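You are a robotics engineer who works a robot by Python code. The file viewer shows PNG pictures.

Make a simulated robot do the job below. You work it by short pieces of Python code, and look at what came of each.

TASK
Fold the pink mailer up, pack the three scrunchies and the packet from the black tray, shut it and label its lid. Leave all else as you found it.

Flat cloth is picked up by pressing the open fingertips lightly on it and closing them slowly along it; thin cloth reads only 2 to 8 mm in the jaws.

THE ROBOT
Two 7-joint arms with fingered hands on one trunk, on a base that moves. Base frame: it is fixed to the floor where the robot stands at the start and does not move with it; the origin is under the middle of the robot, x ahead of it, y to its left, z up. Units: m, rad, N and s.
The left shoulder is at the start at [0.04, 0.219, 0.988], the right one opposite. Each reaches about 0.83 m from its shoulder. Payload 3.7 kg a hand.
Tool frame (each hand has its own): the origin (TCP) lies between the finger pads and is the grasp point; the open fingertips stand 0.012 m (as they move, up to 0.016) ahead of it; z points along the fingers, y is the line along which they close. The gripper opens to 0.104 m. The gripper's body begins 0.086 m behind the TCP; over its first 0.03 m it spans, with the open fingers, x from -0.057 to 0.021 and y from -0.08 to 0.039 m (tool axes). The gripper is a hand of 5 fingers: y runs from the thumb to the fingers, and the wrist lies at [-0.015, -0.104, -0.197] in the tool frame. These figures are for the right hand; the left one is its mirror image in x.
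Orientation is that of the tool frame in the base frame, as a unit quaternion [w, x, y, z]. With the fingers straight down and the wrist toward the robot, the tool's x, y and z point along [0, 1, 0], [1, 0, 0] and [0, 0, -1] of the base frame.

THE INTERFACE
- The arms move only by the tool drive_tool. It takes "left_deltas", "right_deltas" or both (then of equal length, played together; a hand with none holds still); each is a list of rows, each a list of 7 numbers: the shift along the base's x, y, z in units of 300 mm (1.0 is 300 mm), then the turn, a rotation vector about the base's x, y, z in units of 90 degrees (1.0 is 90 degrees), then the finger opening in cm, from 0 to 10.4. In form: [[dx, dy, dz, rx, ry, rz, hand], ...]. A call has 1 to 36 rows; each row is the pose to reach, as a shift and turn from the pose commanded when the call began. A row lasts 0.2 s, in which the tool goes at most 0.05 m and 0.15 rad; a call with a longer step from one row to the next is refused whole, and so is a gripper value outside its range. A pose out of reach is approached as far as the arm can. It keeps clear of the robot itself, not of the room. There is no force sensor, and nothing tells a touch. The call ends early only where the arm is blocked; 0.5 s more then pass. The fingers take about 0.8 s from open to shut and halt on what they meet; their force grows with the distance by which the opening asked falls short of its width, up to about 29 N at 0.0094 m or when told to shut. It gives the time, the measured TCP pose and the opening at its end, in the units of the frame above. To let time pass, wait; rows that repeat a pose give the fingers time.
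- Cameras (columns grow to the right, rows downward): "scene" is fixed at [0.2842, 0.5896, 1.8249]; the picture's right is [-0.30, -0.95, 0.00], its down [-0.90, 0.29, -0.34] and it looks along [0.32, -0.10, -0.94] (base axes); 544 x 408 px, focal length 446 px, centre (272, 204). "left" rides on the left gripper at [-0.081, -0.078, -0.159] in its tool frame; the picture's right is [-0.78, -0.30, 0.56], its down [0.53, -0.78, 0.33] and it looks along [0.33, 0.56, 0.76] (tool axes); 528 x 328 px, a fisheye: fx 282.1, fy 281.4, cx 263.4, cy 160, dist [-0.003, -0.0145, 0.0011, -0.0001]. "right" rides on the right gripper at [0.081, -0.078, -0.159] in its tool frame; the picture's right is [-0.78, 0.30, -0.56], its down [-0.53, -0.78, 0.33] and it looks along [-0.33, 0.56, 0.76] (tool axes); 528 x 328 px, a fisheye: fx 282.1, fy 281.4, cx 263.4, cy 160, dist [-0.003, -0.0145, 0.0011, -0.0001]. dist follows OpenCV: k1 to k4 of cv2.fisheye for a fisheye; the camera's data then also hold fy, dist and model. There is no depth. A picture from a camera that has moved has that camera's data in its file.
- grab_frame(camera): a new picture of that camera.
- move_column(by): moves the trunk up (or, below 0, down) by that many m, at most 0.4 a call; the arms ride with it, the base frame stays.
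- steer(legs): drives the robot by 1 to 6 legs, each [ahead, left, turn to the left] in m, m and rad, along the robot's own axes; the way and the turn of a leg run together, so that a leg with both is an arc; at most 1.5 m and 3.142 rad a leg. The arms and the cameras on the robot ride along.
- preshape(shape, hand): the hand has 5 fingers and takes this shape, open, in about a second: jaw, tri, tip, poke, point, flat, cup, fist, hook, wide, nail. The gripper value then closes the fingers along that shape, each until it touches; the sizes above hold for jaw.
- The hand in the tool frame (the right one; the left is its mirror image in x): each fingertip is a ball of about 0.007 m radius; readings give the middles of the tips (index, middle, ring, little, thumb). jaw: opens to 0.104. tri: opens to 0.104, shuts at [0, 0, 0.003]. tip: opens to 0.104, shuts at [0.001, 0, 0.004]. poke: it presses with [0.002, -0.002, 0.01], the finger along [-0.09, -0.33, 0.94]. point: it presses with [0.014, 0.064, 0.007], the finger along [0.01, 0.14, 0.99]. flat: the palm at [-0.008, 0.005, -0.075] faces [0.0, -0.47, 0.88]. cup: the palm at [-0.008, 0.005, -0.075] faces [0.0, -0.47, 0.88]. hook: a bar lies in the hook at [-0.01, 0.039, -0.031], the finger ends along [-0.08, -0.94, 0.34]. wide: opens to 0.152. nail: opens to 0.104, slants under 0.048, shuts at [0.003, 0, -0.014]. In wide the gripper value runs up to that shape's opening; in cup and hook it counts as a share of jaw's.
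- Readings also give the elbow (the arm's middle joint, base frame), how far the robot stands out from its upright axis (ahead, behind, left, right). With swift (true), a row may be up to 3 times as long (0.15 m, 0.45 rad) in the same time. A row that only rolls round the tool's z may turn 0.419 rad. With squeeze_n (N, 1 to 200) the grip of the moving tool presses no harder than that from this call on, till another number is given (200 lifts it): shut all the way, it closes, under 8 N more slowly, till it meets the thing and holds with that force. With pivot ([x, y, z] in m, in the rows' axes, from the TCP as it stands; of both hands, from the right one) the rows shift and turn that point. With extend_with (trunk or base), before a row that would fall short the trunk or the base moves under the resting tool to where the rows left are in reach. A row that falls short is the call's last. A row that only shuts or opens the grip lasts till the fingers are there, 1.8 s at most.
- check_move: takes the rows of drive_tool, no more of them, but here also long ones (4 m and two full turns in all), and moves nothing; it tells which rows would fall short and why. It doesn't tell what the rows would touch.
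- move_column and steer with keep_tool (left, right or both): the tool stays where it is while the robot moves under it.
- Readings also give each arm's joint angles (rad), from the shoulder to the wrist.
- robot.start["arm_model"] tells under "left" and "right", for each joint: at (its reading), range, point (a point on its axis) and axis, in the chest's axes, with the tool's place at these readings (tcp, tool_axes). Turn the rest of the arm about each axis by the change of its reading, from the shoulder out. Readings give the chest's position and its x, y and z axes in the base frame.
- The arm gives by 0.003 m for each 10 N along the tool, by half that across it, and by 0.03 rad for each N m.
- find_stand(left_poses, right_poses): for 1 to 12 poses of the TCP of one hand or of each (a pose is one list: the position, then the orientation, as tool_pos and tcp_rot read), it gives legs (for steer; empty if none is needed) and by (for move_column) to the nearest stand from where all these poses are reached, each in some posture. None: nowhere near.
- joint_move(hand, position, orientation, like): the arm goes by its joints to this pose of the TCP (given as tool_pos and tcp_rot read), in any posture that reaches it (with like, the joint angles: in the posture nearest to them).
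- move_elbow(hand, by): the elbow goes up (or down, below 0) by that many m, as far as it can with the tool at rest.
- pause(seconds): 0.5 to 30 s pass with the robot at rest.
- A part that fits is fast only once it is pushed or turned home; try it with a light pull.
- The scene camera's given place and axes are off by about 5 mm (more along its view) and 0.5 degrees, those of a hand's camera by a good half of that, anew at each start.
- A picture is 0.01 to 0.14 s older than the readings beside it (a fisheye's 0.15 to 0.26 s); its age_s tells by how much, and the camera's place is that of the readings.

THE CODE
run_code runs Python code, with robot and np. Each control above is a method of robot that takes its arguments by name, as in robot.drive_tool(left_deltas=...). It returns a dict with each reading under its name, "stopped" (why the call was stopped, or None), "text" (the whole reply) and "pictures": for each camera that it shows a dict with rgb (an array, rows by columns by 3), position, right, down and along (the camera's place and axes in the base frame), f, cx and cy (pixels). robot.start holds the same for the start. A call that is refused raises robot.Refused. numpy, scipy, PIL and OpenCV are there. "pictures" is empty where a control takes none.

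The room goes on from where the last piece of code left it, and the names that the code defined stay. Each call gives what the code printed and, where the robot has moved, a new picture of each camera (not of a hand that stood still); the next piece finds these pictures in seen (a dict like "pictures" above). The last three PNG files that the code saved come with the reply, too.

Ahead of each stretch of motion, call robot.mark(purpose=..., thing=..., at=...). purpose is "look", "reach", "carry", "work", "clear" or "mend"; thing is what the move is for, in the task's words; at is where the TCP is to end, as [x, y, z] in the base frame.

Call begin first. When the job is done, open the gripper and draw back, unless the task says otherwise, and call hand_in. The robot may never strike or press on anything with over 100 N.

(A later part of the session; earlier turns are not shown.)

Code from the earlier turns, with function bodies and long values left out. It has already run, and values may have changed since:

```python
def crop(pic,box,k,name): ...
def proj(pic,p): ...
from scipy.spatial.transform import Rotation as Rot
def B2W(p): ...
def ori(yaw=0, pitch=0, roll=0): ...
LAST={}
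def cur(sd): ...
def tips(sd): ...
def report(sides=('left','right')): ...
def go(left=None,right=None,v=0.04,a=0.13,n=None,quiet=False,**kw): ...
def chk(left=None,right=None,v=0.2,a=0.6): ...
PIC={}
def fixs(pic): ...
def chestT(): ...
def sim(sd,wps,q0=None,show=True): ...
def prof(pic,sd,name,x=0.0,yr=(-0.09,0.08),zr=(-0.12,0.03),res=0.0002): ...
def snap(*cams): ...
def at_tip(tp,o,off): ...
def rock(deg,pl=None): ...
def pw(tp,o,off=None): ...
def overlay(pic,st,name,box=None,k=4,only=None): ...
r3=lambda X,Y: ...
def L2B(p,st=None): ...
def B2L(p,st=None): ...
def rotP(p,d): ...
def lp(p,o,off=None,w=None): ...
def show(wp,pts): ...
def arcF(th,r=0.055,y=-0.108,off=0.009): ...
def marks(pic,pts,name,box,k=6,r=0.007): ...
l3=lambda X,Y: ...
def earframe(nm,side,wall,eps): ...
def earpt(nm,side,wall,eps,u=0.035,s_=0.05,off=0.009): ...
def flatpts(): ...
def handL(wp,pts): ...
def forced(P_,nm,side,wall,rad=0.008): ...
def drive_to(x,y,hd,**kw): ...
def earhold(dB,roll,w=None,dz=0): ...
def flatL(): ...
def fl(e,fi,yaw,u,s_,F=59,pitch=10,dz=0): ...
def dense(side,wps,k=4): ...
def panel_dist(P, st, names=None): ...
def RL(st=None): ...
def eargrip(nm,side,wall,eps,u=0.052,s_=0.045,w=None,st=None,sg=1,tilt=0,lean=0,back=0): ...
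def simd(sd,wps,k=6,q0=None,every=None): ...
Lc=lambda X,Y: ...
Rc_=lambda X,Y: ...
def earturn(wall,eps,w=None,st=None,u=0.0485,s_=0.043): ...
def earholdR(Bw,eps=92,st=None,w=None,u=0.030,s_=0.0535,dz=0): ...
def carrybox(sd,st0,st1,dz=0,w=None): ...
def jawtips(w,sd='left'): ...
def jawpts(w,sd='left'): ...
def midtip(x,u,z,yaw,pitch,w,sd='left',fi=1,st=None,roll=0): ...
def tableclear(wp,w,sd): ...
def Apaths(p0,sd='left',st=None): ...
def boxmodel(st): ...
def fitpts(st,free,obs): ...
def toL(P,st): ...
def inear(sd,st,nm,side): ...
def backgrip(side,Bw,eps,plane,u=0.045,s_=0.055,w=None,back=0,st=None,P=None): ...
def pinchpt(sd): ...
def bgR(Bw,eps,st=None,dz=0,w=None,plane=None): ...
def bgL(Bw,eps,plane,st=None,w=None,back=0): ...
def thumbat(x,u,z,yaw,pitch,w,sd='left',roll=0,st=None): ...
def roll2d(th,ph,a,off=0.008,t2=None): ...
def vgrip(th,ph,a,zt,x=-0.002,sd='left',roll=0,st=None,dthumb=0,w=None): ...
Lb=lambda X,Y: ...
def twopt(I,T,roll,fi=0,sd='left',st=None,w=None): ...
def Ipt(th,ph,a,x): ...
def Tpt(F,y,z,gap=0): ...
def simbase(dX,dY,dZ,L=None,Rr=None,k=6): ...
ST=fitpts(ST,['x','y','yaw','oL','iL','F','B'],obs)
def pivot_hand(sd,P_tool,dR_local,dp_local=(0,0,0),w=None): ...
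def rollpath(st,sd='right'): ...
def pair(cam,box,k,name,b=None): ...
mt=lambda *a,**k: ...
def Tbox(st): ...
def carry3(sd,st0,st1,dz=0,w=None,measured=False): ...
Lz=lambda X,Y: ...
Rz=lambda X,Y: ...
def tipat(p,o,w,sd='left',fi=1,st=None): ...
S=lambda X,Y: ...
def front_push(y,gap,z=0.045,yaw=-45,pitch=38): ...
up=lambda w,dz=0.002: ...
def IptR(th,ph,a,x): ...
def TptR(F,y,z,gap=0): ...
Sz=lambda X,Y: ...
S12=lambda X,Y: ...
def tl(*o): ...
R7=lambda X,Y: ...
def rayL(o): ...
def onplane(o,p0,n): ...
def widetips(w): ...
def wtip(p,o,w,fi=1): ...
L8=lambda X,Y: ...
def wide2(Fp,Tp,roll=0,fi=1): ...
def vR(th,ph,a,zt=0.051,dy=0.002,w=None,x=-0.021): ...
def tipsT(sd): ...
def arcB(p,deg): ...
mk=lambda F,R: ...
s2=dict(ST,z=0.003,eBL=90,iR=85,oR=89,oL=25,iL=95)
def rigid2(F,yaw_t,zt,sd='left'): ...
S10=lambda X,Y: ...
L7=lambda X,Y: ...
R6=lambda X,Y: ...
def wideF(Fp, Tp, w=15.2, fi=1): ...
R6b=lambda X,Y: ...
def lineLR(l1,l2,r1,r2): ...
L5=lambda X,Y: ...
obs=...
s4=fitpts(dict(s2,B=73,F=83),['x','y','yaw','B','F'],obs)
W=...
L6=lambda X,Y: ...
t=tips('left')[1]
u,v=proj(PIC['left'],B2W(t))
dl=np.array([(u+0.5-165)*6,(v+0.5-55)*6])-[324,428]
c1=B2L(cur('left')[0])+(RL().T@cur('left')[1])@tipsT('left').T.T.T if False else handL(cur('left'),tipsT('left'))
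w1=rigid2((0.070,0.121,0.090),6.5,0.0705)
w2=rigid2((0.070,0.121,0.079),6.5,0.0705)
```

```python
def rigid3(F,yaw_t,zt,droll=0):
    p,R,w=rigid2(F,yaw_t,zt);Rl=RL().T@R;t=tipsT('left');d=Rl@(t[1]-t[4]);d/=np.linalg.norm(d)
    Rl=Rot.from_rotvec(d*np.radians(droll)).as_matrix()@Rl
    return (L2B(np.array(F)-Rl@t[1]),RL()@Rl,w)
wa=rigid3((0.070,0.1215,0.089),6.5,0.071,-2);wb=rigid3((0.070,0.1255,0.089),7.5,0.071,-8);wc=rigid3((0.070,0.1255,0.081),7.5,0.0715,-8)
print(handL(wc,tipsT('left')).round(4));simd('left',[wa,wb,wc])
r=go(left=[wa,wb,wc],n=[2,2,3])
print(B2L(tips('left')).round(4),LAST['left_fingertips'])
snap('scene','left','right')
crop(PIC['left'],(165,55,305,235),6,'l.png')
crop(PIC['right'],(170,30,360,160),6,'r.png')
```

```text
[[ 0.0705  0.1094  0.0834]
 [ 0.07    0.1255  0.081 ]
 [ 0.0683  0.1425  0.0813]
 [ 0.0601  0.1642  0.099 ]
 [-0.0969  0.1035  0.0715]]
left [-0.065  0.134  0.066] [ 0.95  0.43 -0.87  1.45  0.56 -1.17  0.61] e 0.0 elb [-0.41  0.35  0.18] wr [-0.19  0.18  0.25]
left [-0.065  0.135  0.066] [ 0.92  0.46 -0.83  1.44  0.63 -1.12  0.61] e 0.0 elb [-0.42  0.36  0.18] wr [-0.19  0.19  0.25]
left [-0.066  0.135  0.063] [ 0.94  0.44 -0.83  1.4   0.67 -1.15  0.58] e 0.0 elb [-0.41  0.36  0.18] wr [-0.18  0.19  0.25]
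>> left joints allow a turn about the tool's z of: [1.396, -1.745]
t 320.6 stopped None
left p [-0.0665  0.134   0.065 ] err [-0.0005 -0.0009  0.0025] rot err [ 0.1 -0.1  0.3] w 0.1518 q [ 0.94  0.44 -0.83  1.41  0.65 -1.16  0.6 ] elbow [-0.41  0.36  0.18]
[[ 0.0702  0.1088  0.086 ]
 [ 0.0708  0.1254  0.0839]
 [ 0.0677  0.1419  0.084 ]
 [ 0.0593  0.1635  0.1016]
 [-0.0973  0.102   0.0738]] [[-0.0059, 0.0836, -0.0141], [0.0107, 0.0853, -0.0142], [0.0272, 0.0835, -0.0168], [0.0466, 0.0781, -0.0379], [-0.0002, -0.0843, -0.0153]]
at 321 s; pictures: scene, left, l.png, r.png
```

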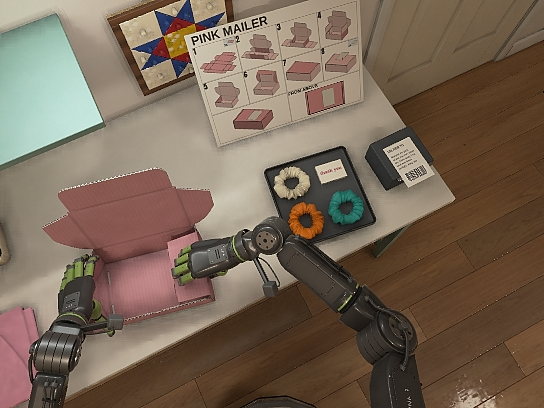

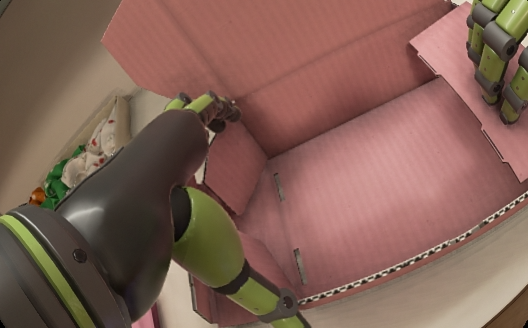

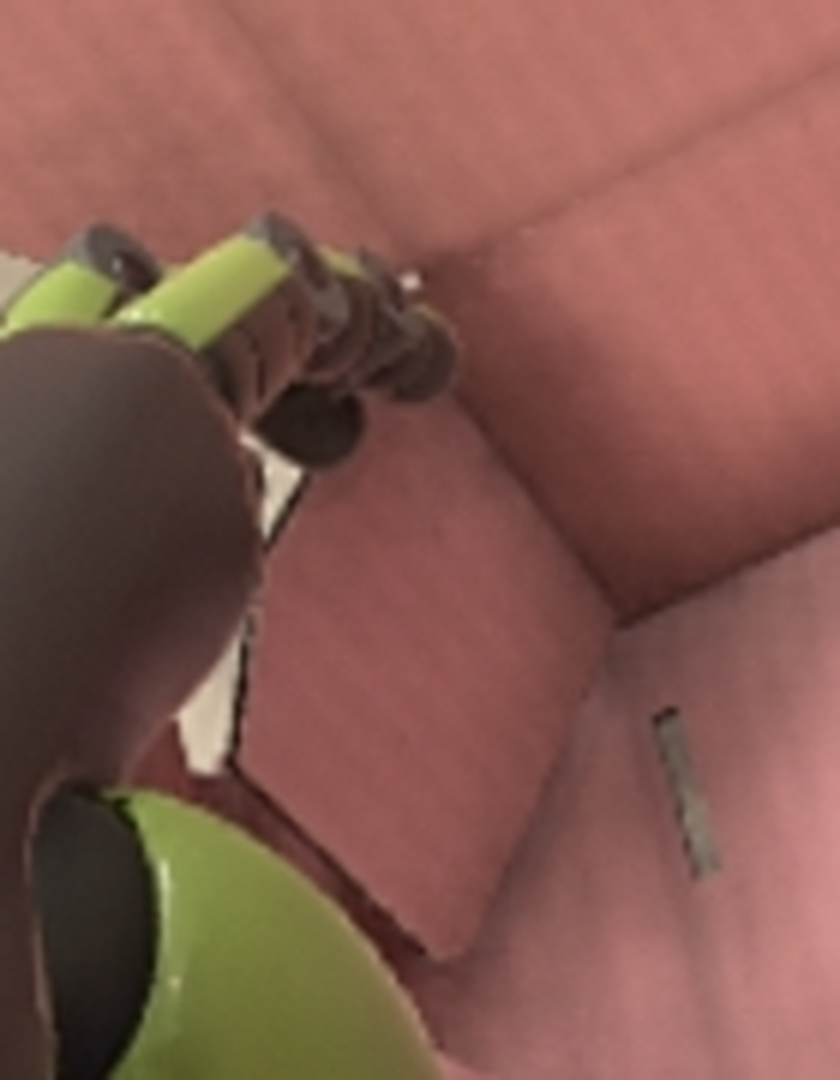

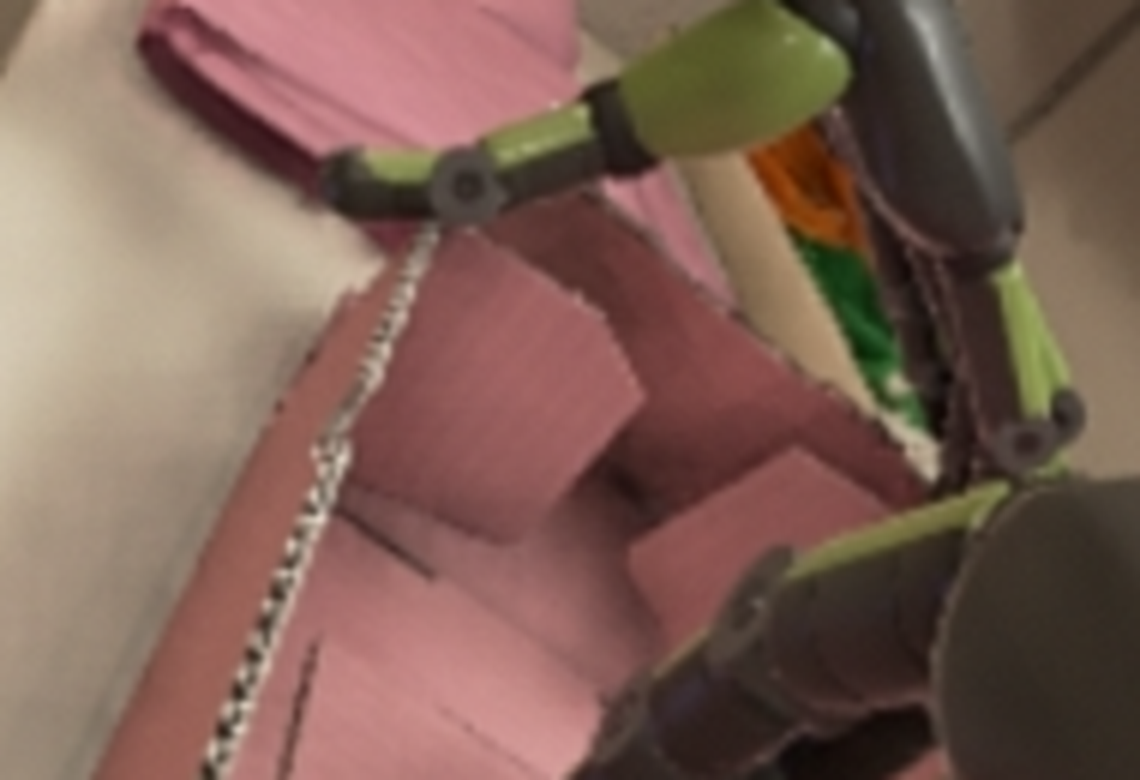

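```python
w0=rigid2((0.070,0.1255,0.079),7.5,0.0715)
wr0=vR(88,92,.046,zt=0.052,dy=0.0,w=6.3,x=-0.027);wr=vR(87,76,.047,zt=0.050,dy=0.0,w=6.8,x=-0.027)
robot.mark(purpose='work',thing='pink mailer: draw front and back wall upright',at=list(map(float,B2W(rigid2((0.045,0.1225,0.074),31,0.066)[0]))))
r=go(left=[w0,w0],right=[wr0,wr],n=[2,2],a=0.14)
print(B2L(tips('left')).round(4),LAST['left_fingertips'],LAST['right_width'])
if LAST['right_width']>0.064:
    Wy=[rigid2((0.0635,0.124,0.0785),13.3,0.069),rigid2((0.057,0.123,0.077),19.8,0.067)]
    r=go(left=Wy,n=[2,2])
    print(B2L(tips('left')).round(4),LAST['left_fingertips'],LAST['right_width'])
snap('scene','left','right')
crop(PIC['left'],(165,55,305,235),6,'l.png')
overlay(PIC['scene'],dict(s2,B=82,F=86),'s.png',(20,170,320,388),4,only=('base','B','F','lid','tuck'))
overlay(PIC['right'],dict(s2,B=82,F=86),'r.png',None,2,only=('base','F','oR','iR'))
```

```text
(88, 92, 0.046) finger [0.0479 0.0891] thumb [-0.0098  0.052 ] w 5.36 pitch 32.8
(87, 76, 0.047) finger [0.0424 0.1031] thumb [-0.0106  0.05  ] w 6.0 pitch 45.1
>> left joints allow a turn about the tool's z of: [1.396, -1.745]
>> right joints allow a turn about the tool's z of: [0.698, -0.873]
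t 321.9 stopped None
left p [-0.0669  0.1341  0.0652] err [ 0.0006 -0.0008  0.0038] rot err [ 0.  -0.9  0.1] w 0.1513 q [ 0.94  0.44 -0.83  1.42  0.66 -1.16  0.6 ] elbow [-0.42  0.36  0.18]
right p [-0.124  -0.0658  0.0811] err [-0.0001  0.0008  0.0001] rot err [-0.1  0.1 -0.1] w 0.0686 q [ 0.8   0.47 -0.63  1.07  2.11 -1.13 -1.45] elbow [-0.44 -0.33  0.15]
[[ 0.0698  0.1084  0.0862]
 [ 0.0691  0.1238  0.0836]
 [ 0.0675  0.1414  0.0842]
 [ 0.0592  0.1631  0.1019]
 [-0.0966  0.1036  0.0737]] [[-0.0059, 0.0836, -0.0141], [0.0098, 0.0838, -0.0137], [0.0272, 0.0835, -0.0168], [0.0466, 0.0781, -0.0379], [0.0009, -0.0832, -0.0151]] 0.0686
>> left joints allow a turn about the tool's z of: [1.745, -1.571]
t 323.2 stopped None
left p [-0.0764  0.1168  0.064 ] err [ 0.0003 -0.0003  0.0055] rot err [ 0.1 -0.7 -0.6] w 0.1517 q [ 0.91  0.37 -0.84  1.49  0.43 -1.3   0.88] elbow [-0.41  0.34  0.17]
[[ 0.0615  0.1068  0.086 ]
 [ 0.0566  0.123   0.0823]
 [ 0.0523  0.1387  0.084 ]
 [ 0.0389  0.1566  0.1012]
 [-0.101   0.0667  0.0717]] [[-0.0059, 0.0836, -0.0141], [0.0113, 0.0831, -0.0128], [0.0272, 0.0835, -0.0168], [0.0454, 0.0772, -0.0374], [0.0007, -0.0842, -0.0154]] 0.069
at 323 s; pictures: scene, right, left, l.png, s.png, r.png
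```

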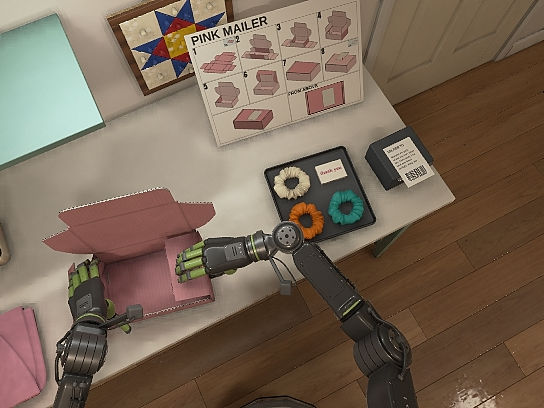

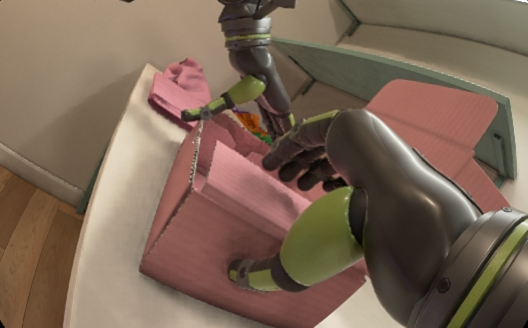

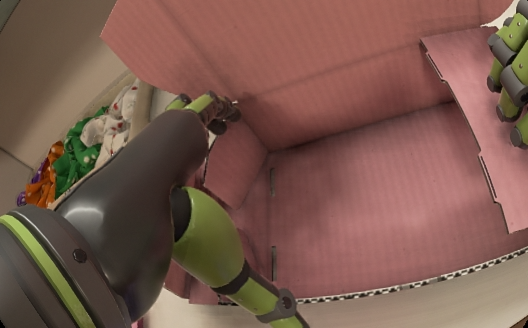

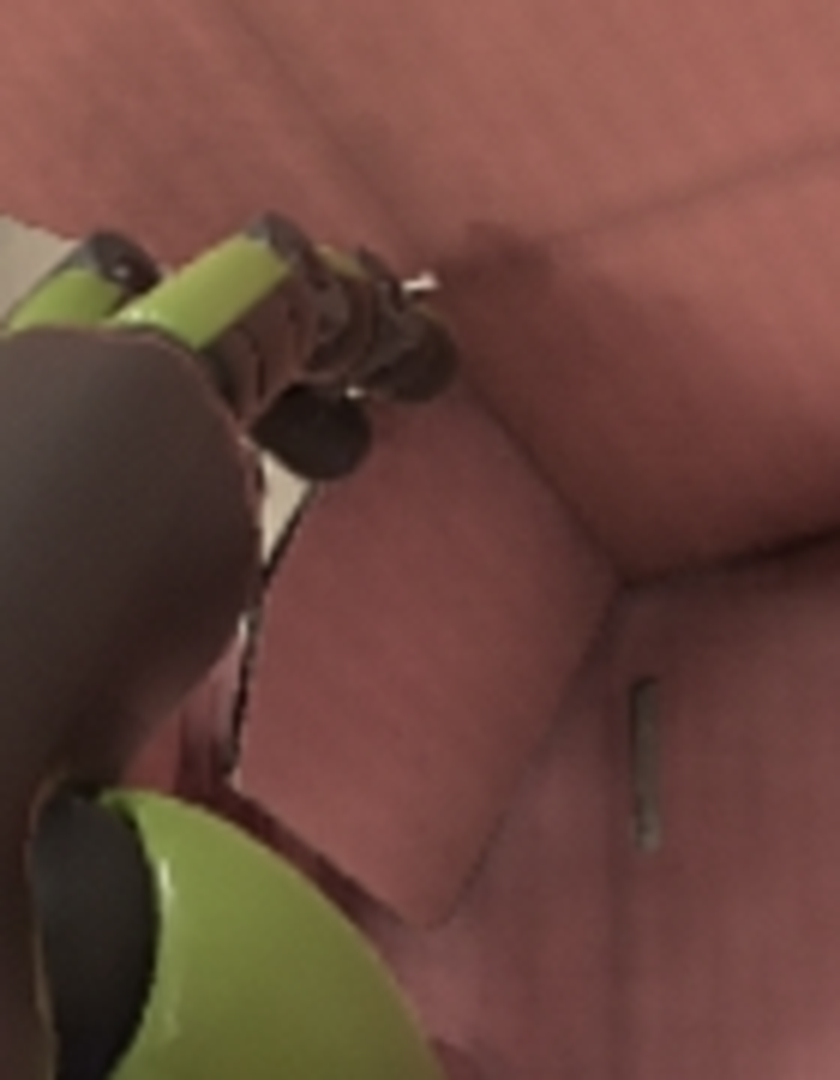

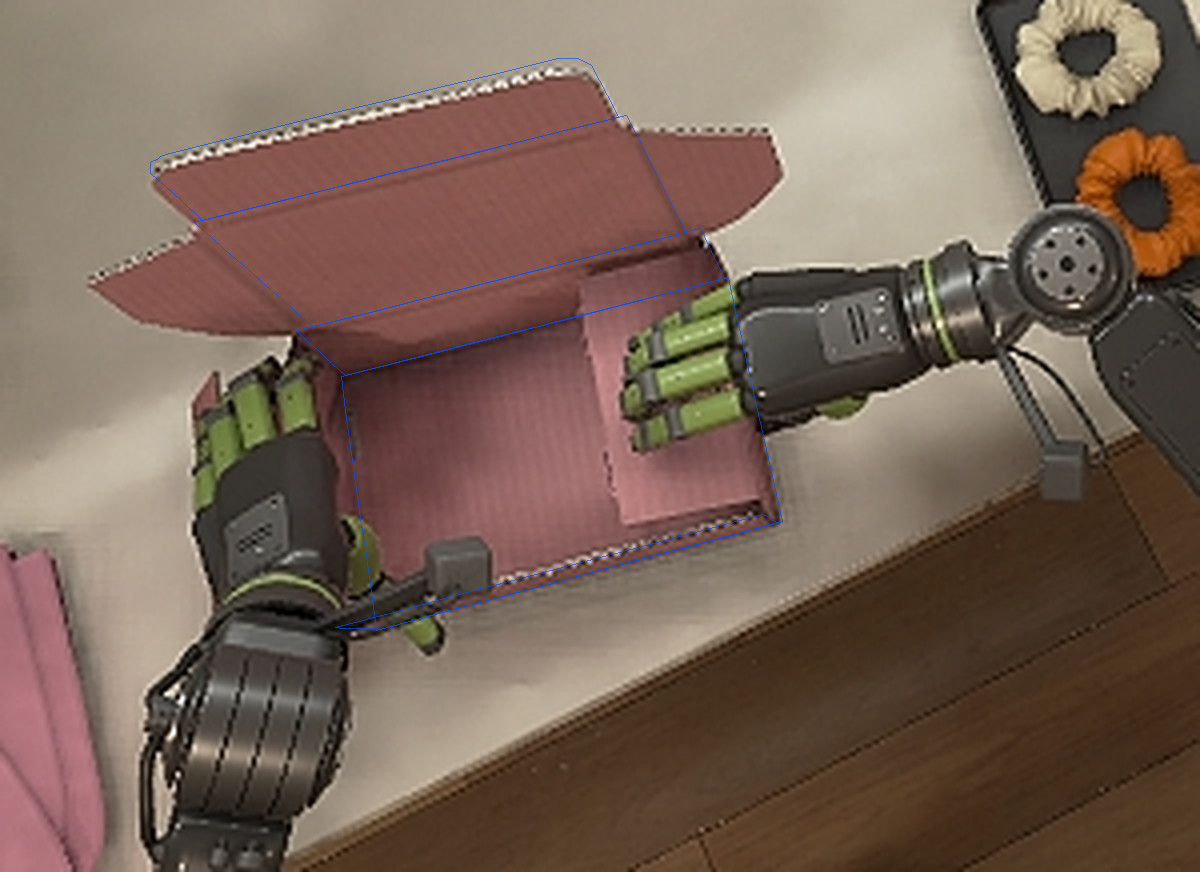

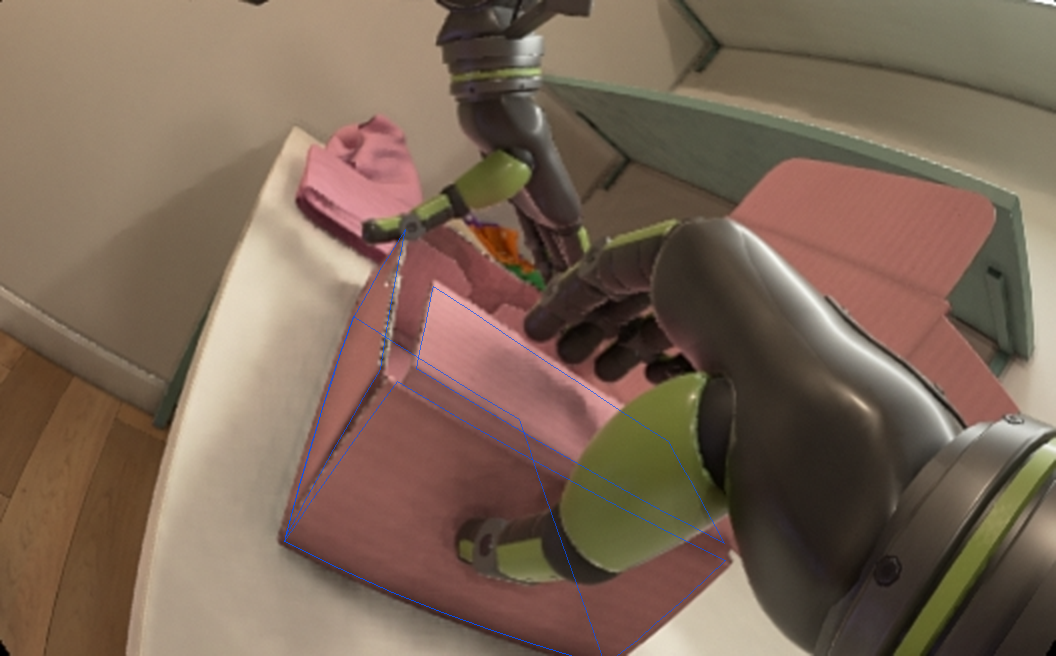

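```python
Wy=[rigid2((0.0515,0.1225,0.075),26,0.069),rigid2((0.046,0.122,0.0735),31,0.069)]
r=go(left=Wy,n=[2,2])
print(B2L(tips('left')).round(4),LAST['left_fingertips'],LAST['right_width'])
snap('scene','left','right')
crop(PIC['left'],(165,55,305,235),6,'l.png')
overlay(PIC['scene'],dict(s2,B=89,F=88),'s.png',(20,170,320,388),4,only=('base','B','F','lid','tuck'))
overlay(PIC['right'],dict(s2,B=89,F=88),'r.png',None,2,only=('base','F','oR','iR'))
```

```text
>> left joints allow a turn about the tool's z of: [2.094, -1.396]
t 324.7 stopped None
left p [-0.0808  0.103   0.063 ] err [0.0014 0.0006 0.0048] rot err [ 0.3 -1.  -0.5] w 0.1516 q [ 0.92  0.29 -0.87  1.48  0.3  -1.44  1.09] elbow [-0.41  0.31  0.17]
[[ 0.0552  0.1073  0.0836]
 [ 0.0488  0.1225  0.0798]
 [ 0.0402  0.1368  0.0815]
 [ 0.0239  0.1521  0.0988]
 [-0.0956  0.0361  0.0722]] [[-0.0059, 0.0836, -0.0141], [0.011, 0.0846, -0.0126], [0.0272, 0.0835, -0.0168], [0.0454, 0.0772, -0.0374], [-0.0007, -0.0835, -0.0152]] 0.0687
at 325 s; pictures: scene, left, l.png, s.png, r.png
```

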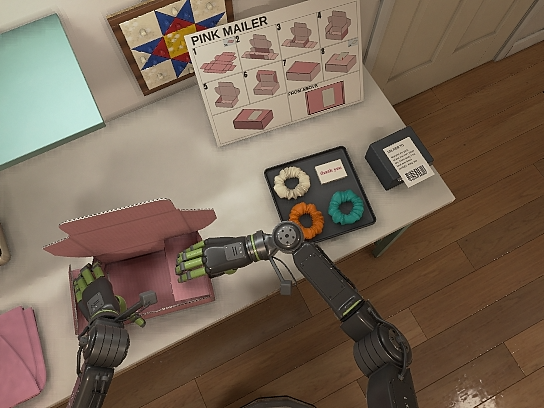

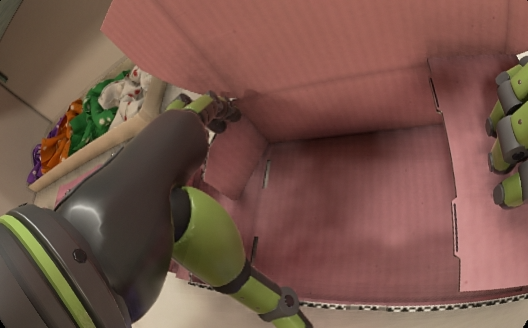

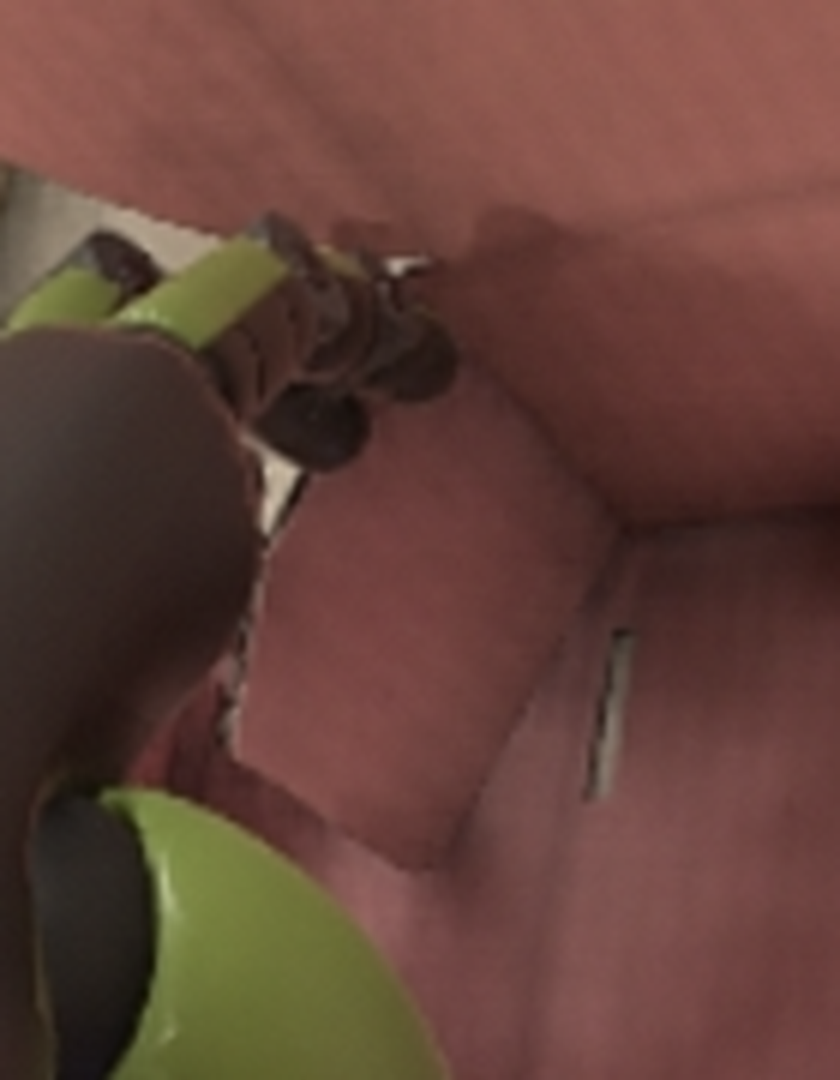

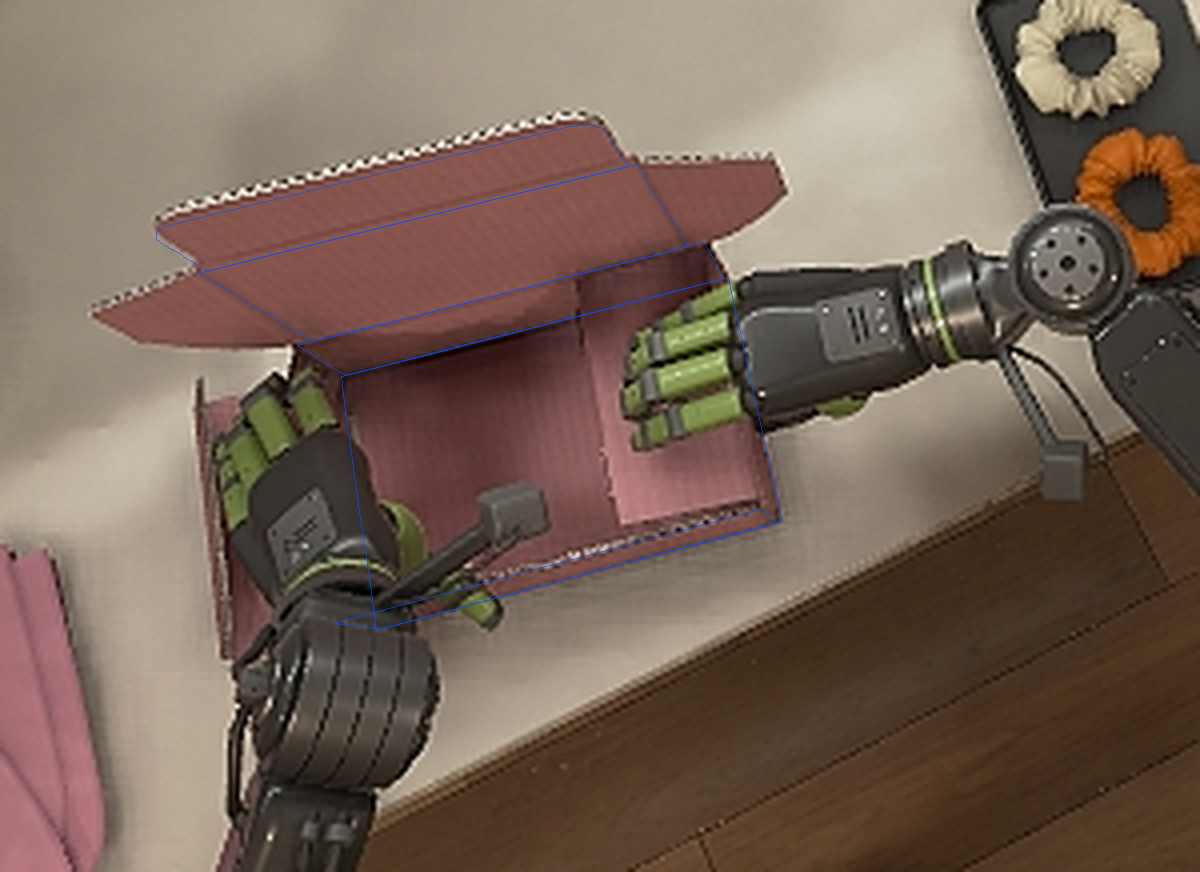

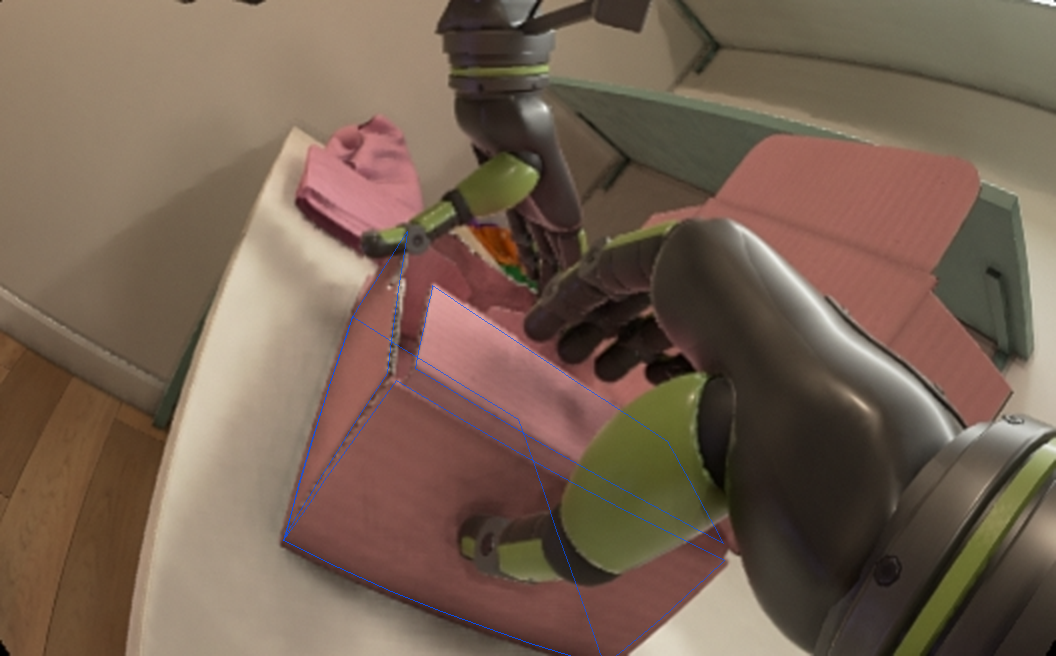

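```python
ST.update(B=88,F=89.5)
V=[vR(88,88,.046,0.050,0.0,x=-0.021,w=5.8),vR(88,102,.045,0.050,0.001,x=-0.018),vR(89,118,.045,0.050,0.001,x=-0.018),vR(89,135,.043,0.049,0.001,x=-0.018),vR(89,150,.041,0.047,0.001,x=-0.018)]
robot.mark(purpose='work',thing='right inner wall of the pink mailer',at=list(map(float,B2W(V[-1][0]))))
r=go(right=V,v=0.02,a=0.12,n=[2,1,1,2,2],squeeze_n=10)
print(B2L(tips('right')).round(4),LAST['right_fingertips']);report(('left',));print(B2L(tips('left')).round(4))
snap('scene','left','right')
overlay(PIC['scene'],dict(s2,B=89,F=88),'s.png',(20,170,320,388),4,only=('base','B','F','lid','tuck'))
crop(PIC['left'],(0,0,528,328),2,'l.png')
crop(PIC['right'],(0,0,528,328),2,'r.png')
```

```text
(88, 88, 0.046) finger [0.047  0.0925] thumb [-0.0098  0.05  ] w 5.59 pitch 36.8
(88, 102, 0.045) finger [0.048  0.0808] thumb [-0.0098  0.05  ] w 5.04 pitch 28.1
(89, 118, 0.045) finger [0.0479 0.0666] thumb [-0.0089  0.05  ] w 4.42 pitch 16.3
(89, 135, 0.043) finger [0.0411 0.055 ] thumb [-0.0089  0.049 ] w 3.53 pitch 6.8
(89, 150, 0.041) finger [0.0329 0.0473] thumb [-0.0088  0.047 ] w 2.67 pitch 0.4
>> right joints allow a turn about the tool's z of: [3.142, -0.524]
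t 327.2 stopped None
right p [-0.1172 -0.074   0.0501] err [-0.0012 -0.0013  0.0008] rot err [-0.2 -0.1  0.2] w 0.0294 q [ 1.18  0.42 -1.1   1.07  1.58 -1.22 -0.88] elbow [-0.38 -0.31  0.23]
[[-0.0248 -0.0886  0.0463]
 [-0.0071 -0.0873  0.046 ]
 [ 0.009  -0.0896  0.0491]
 [ 0.0224 -0.0861  0.0628]
 [-0.0201 -0.1277  0.0481]] [[0.0058, 0.019, 0.0035], [-0.0119, 0.0202, 0.0038], [-0.028, 0.0178, 0.0008], [-0.0414, 0.0211, -0.0129], [0.0012, -0.0202, 0.0023]]
t 327.2 stopped None
left p [-0.0817  0.1015  0.0606] err [ 0.0005 -0.0009  0.0024] rot err [ 0.4 -0.6 -0.2] w 0.1517 q [ 0.92  0.29 -0.87  1.48  0.3  -1.44  1.09] elbow [-0.4   0.31  0.17]
[[ 0.0547  0.106   0.0807]
 [ 0.0465  0.121   0.0769]
 [ 0.0395  0.1354  0.0786]
 [ 0.0233  0.1506  0.096 ]
 [-0.0967  0.0339  0.0706]]
at 328 s; pictures: scene, right, s.png, l.png, r.png
```

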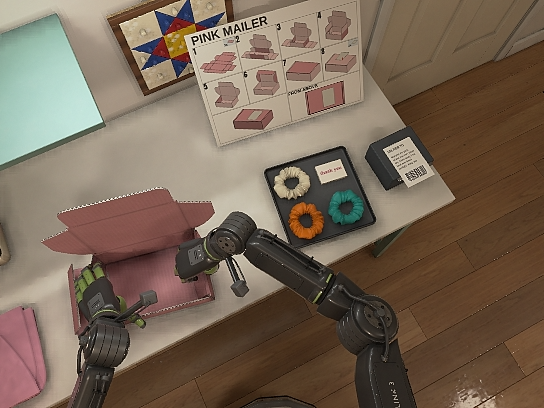

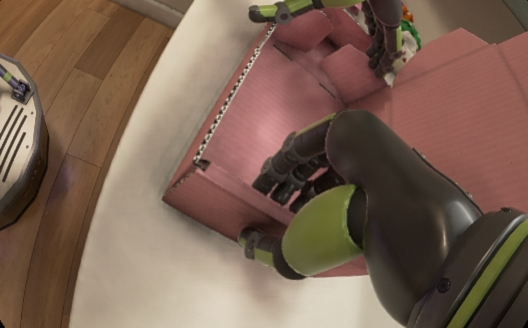

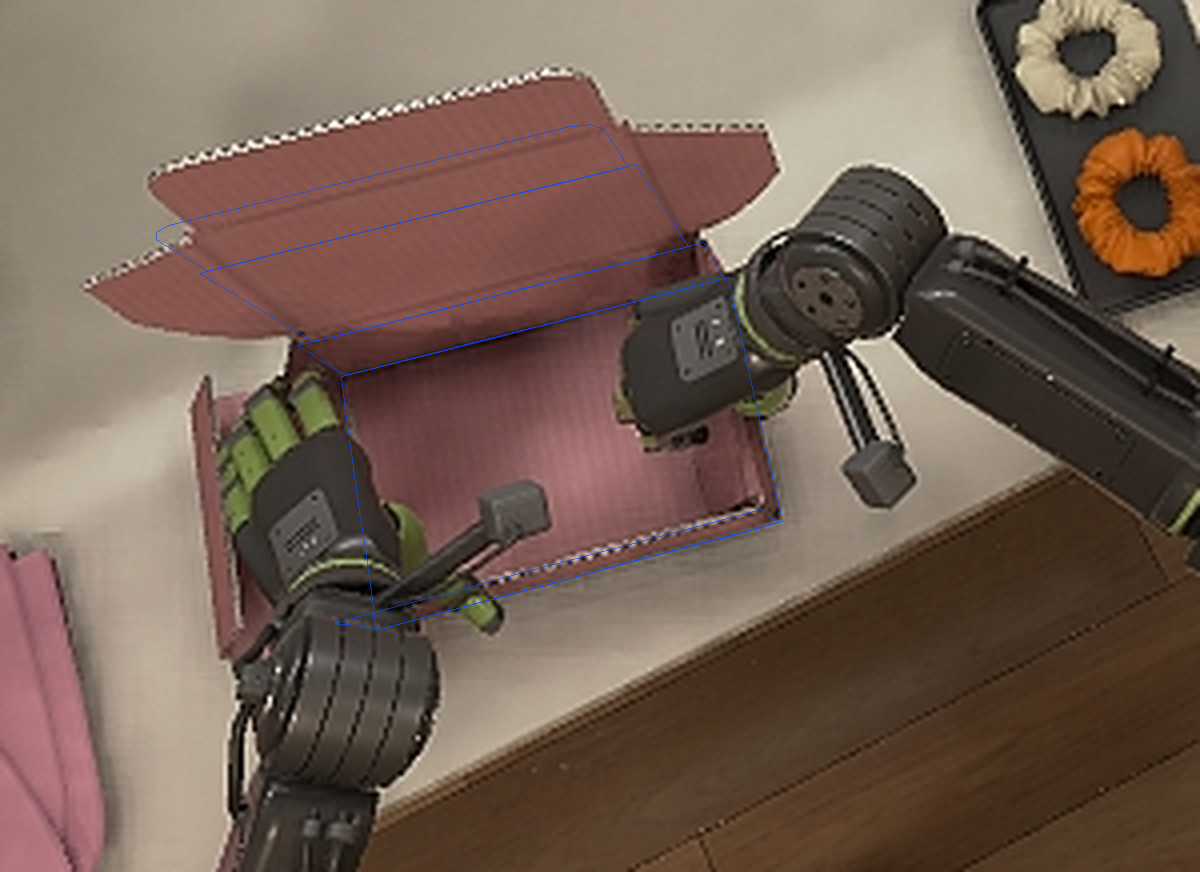

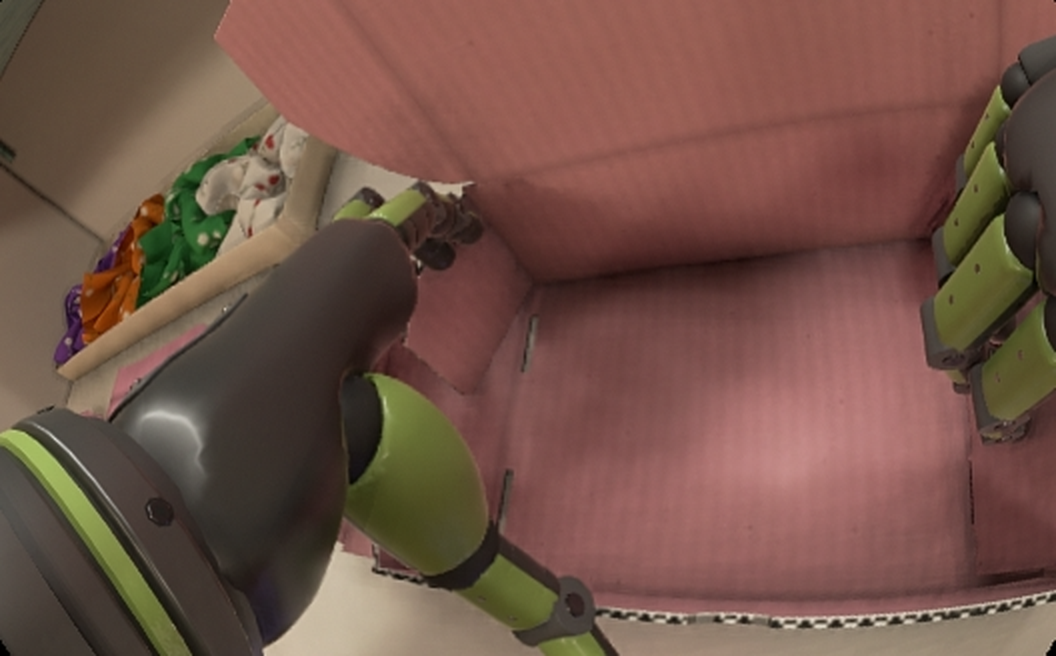

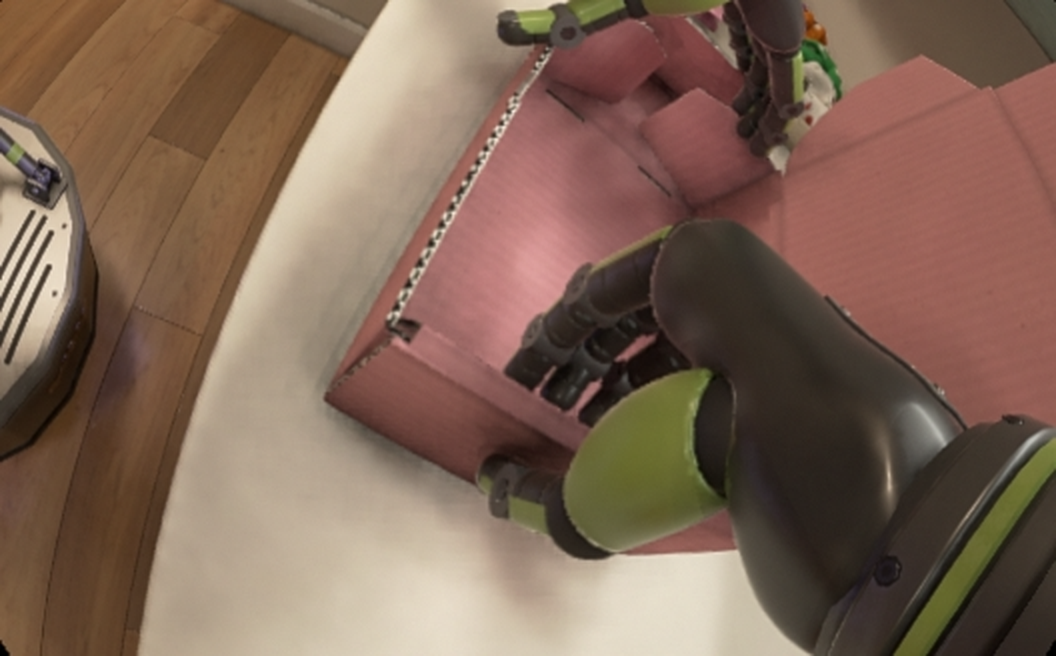

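```python
obs=[S(192,232)+('lid',2),S(622,124)+('lid',3),S(292,340)+('B',2),S(778,523)+('base',0),Lc(535,283)+('base',2),Lc(472,186)+('B',2),Rc_(325,398)+('base',0),Rc_(390,325)+('F',3),Rc_(398,338)+('oR',3),Lc(978,578)+('iR',3),Lc(376,571)+('F',2),S(703,512)+('iR',3)]
s4=fitpts(dict(s2,B=83,F=88,iR=150),['x','y','yaw','B','F','oR','iR'],obs)
overlay(PIC['left'],s4,'l.png',None,2,only=('base','B','F','lid','eBL','iR','oR'))
overlay(PIC['right'],s4,'r.png',None,2,only=('base','B','F','oR','iR'))
```

```text
{'x': -0.0762, 'y': 0.0268, 'yaw': -11.7921, 'B': 83.4171, 'F': 87.3337, 'oR': 90.3977, 'iR': 155.5108} res [ 1.  -0.1  1.7  0.   1.3 -1.6  1.2 -0.6 -1.5  0.5 -3.6 -0.5  0.4  0.2 -0.8  0.7 -0.2  0.1 -0.7 -0.4 -1.3 -0.7  3.5  3.1]
at 328 s; pictures: l.png, r.png
```

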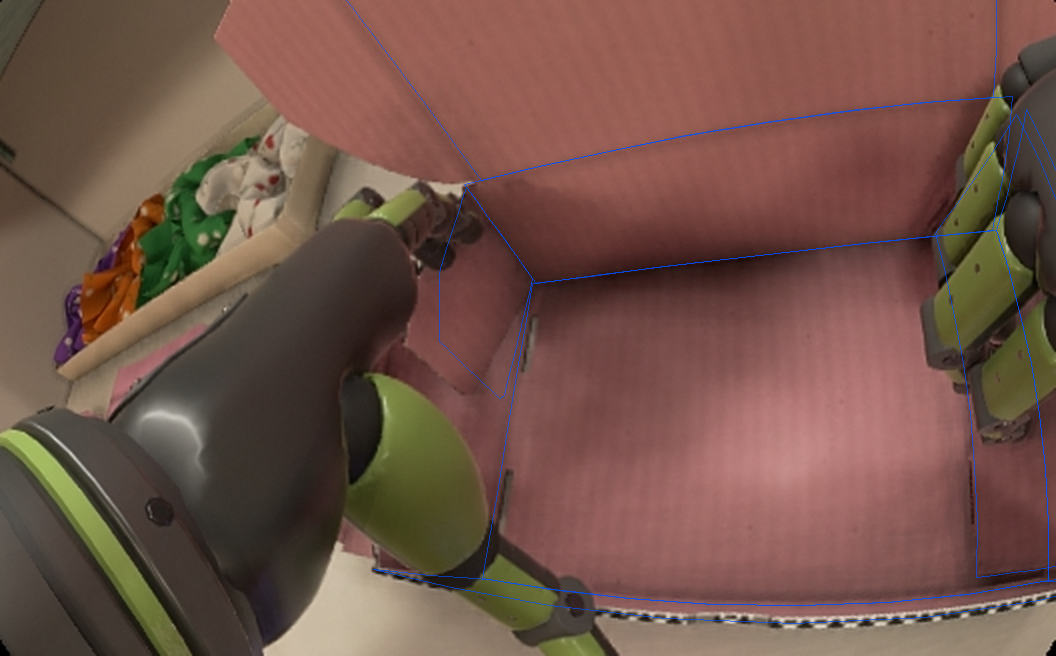

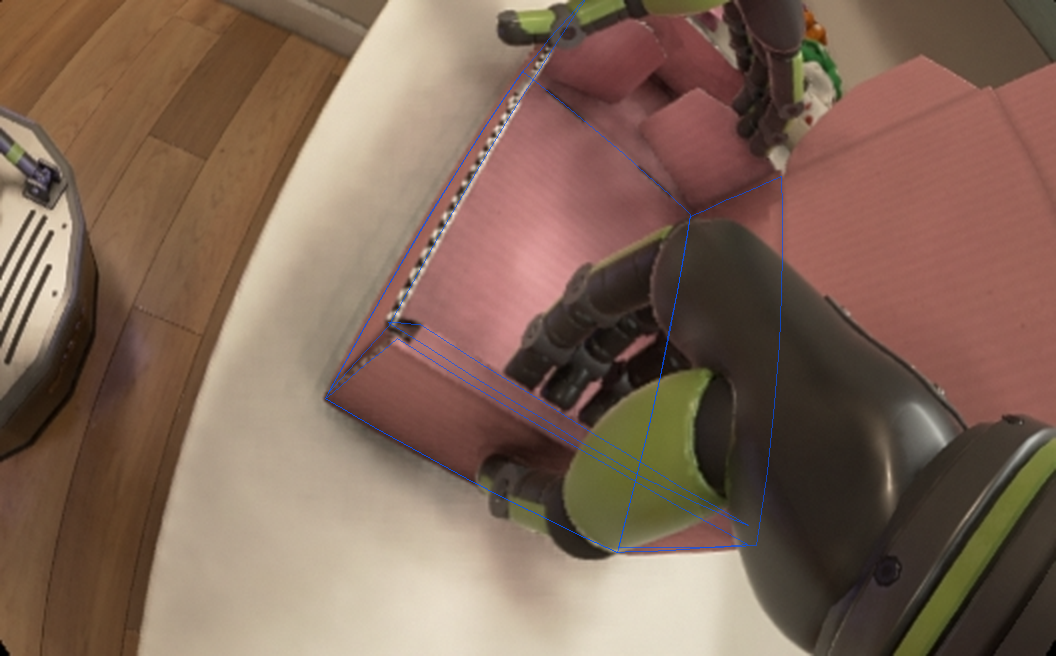

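```python
V=[vR(90,167,.039,0.043,0.001,x=-0.018)]
fin=(L2B([-0.018,-0.115,0.042]),RL()@ori(90,0,0),0)
r=go(right=V+[fin,fin],v=0.02,a=0.12,n=[2,1,2],squeeze_n=200)
print(B2L(tips('right')).round(4),LAST['right_fingertips']);report(('left',));print(B2L(tips('left')).round(4))
print([l for l in r['text'].split('\n') if not l.startswith(('left_','right_'))][:4])
snap('scene','left','right')
overlay(PIC['scene'],dict(s2,B=84,F=88),'s.png',(20,170,320,388),4,only=('base','B','F','lid','tuck'))
crop(PIC['left'],(0,0,528,328),2,'l.png')
crop(PIC['right'],(0,0,528,328),2,'r.png')
```

```text
(90, 167, 0.039) finger [0.023 0.041] thumb [-0.008  0.043] w 1.61 pitch -3.6
>> right joints allow a turn about the tool's z of: [3.142, -0.524]
t 329.1 stopped None
right p [-0.117  -0.0796  0.0453] err [0.0008 0.0019 0.0033] rot err [-0.  -0.2 -0.2] w 0.0128 q [ 1.16  0.44 -1.09  1.08  1.59 -1.21 -0.9 ] elbow [-0.39 -0.32  0.23]
[[-0.0248 -0.1019  0.0415]
 [-0.0081 -0.1026  0.0423]
 [ 0.0095 -0.101   0.0452]
 [ 0.0243 -0.1008  0.0579]
 [-0.0186 -0.1206  0.0453]] [[0.0073, 0.011, 0.0038], [-0.0094, 0.0104, 0.003], [-0.027, 0.012, 0.0002], [-0.0419, 0.0123, -0.0124], [0.001, -0.0077, 0.0]]
t 329.1 stopped None
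left p [-0.0802  0.1037  0.0607] err [0.002  0.0013 0.0025] rot err [ 0.2 -0.3 -0.3] w 0.1515 q [ 0.92  0.29 -0.87  1.48  0.31 -1.44  1.09] elbow [-0.41  0.31  0.17]
[[ 0.0558  0.1085  0.0803]
 [ 0.0483  0.1217  0.0772]
 [ 0.0398  0.1387  0.0776]
 [ 0.0245  0.1532  0.0955]
 [-0.0957  0.0365  0.0712]]
['t: 329.1', "right joints allow a turn about the tool's z of: [3.142, -0.524]", 'trunk travel left (down, up): [-0.339, 0.132]', 'robot x, y, heading: [-0.0676, 0.6914, 0.16]']
at 329 s; pictures: scene, right, s.png, l.png, r.png
```

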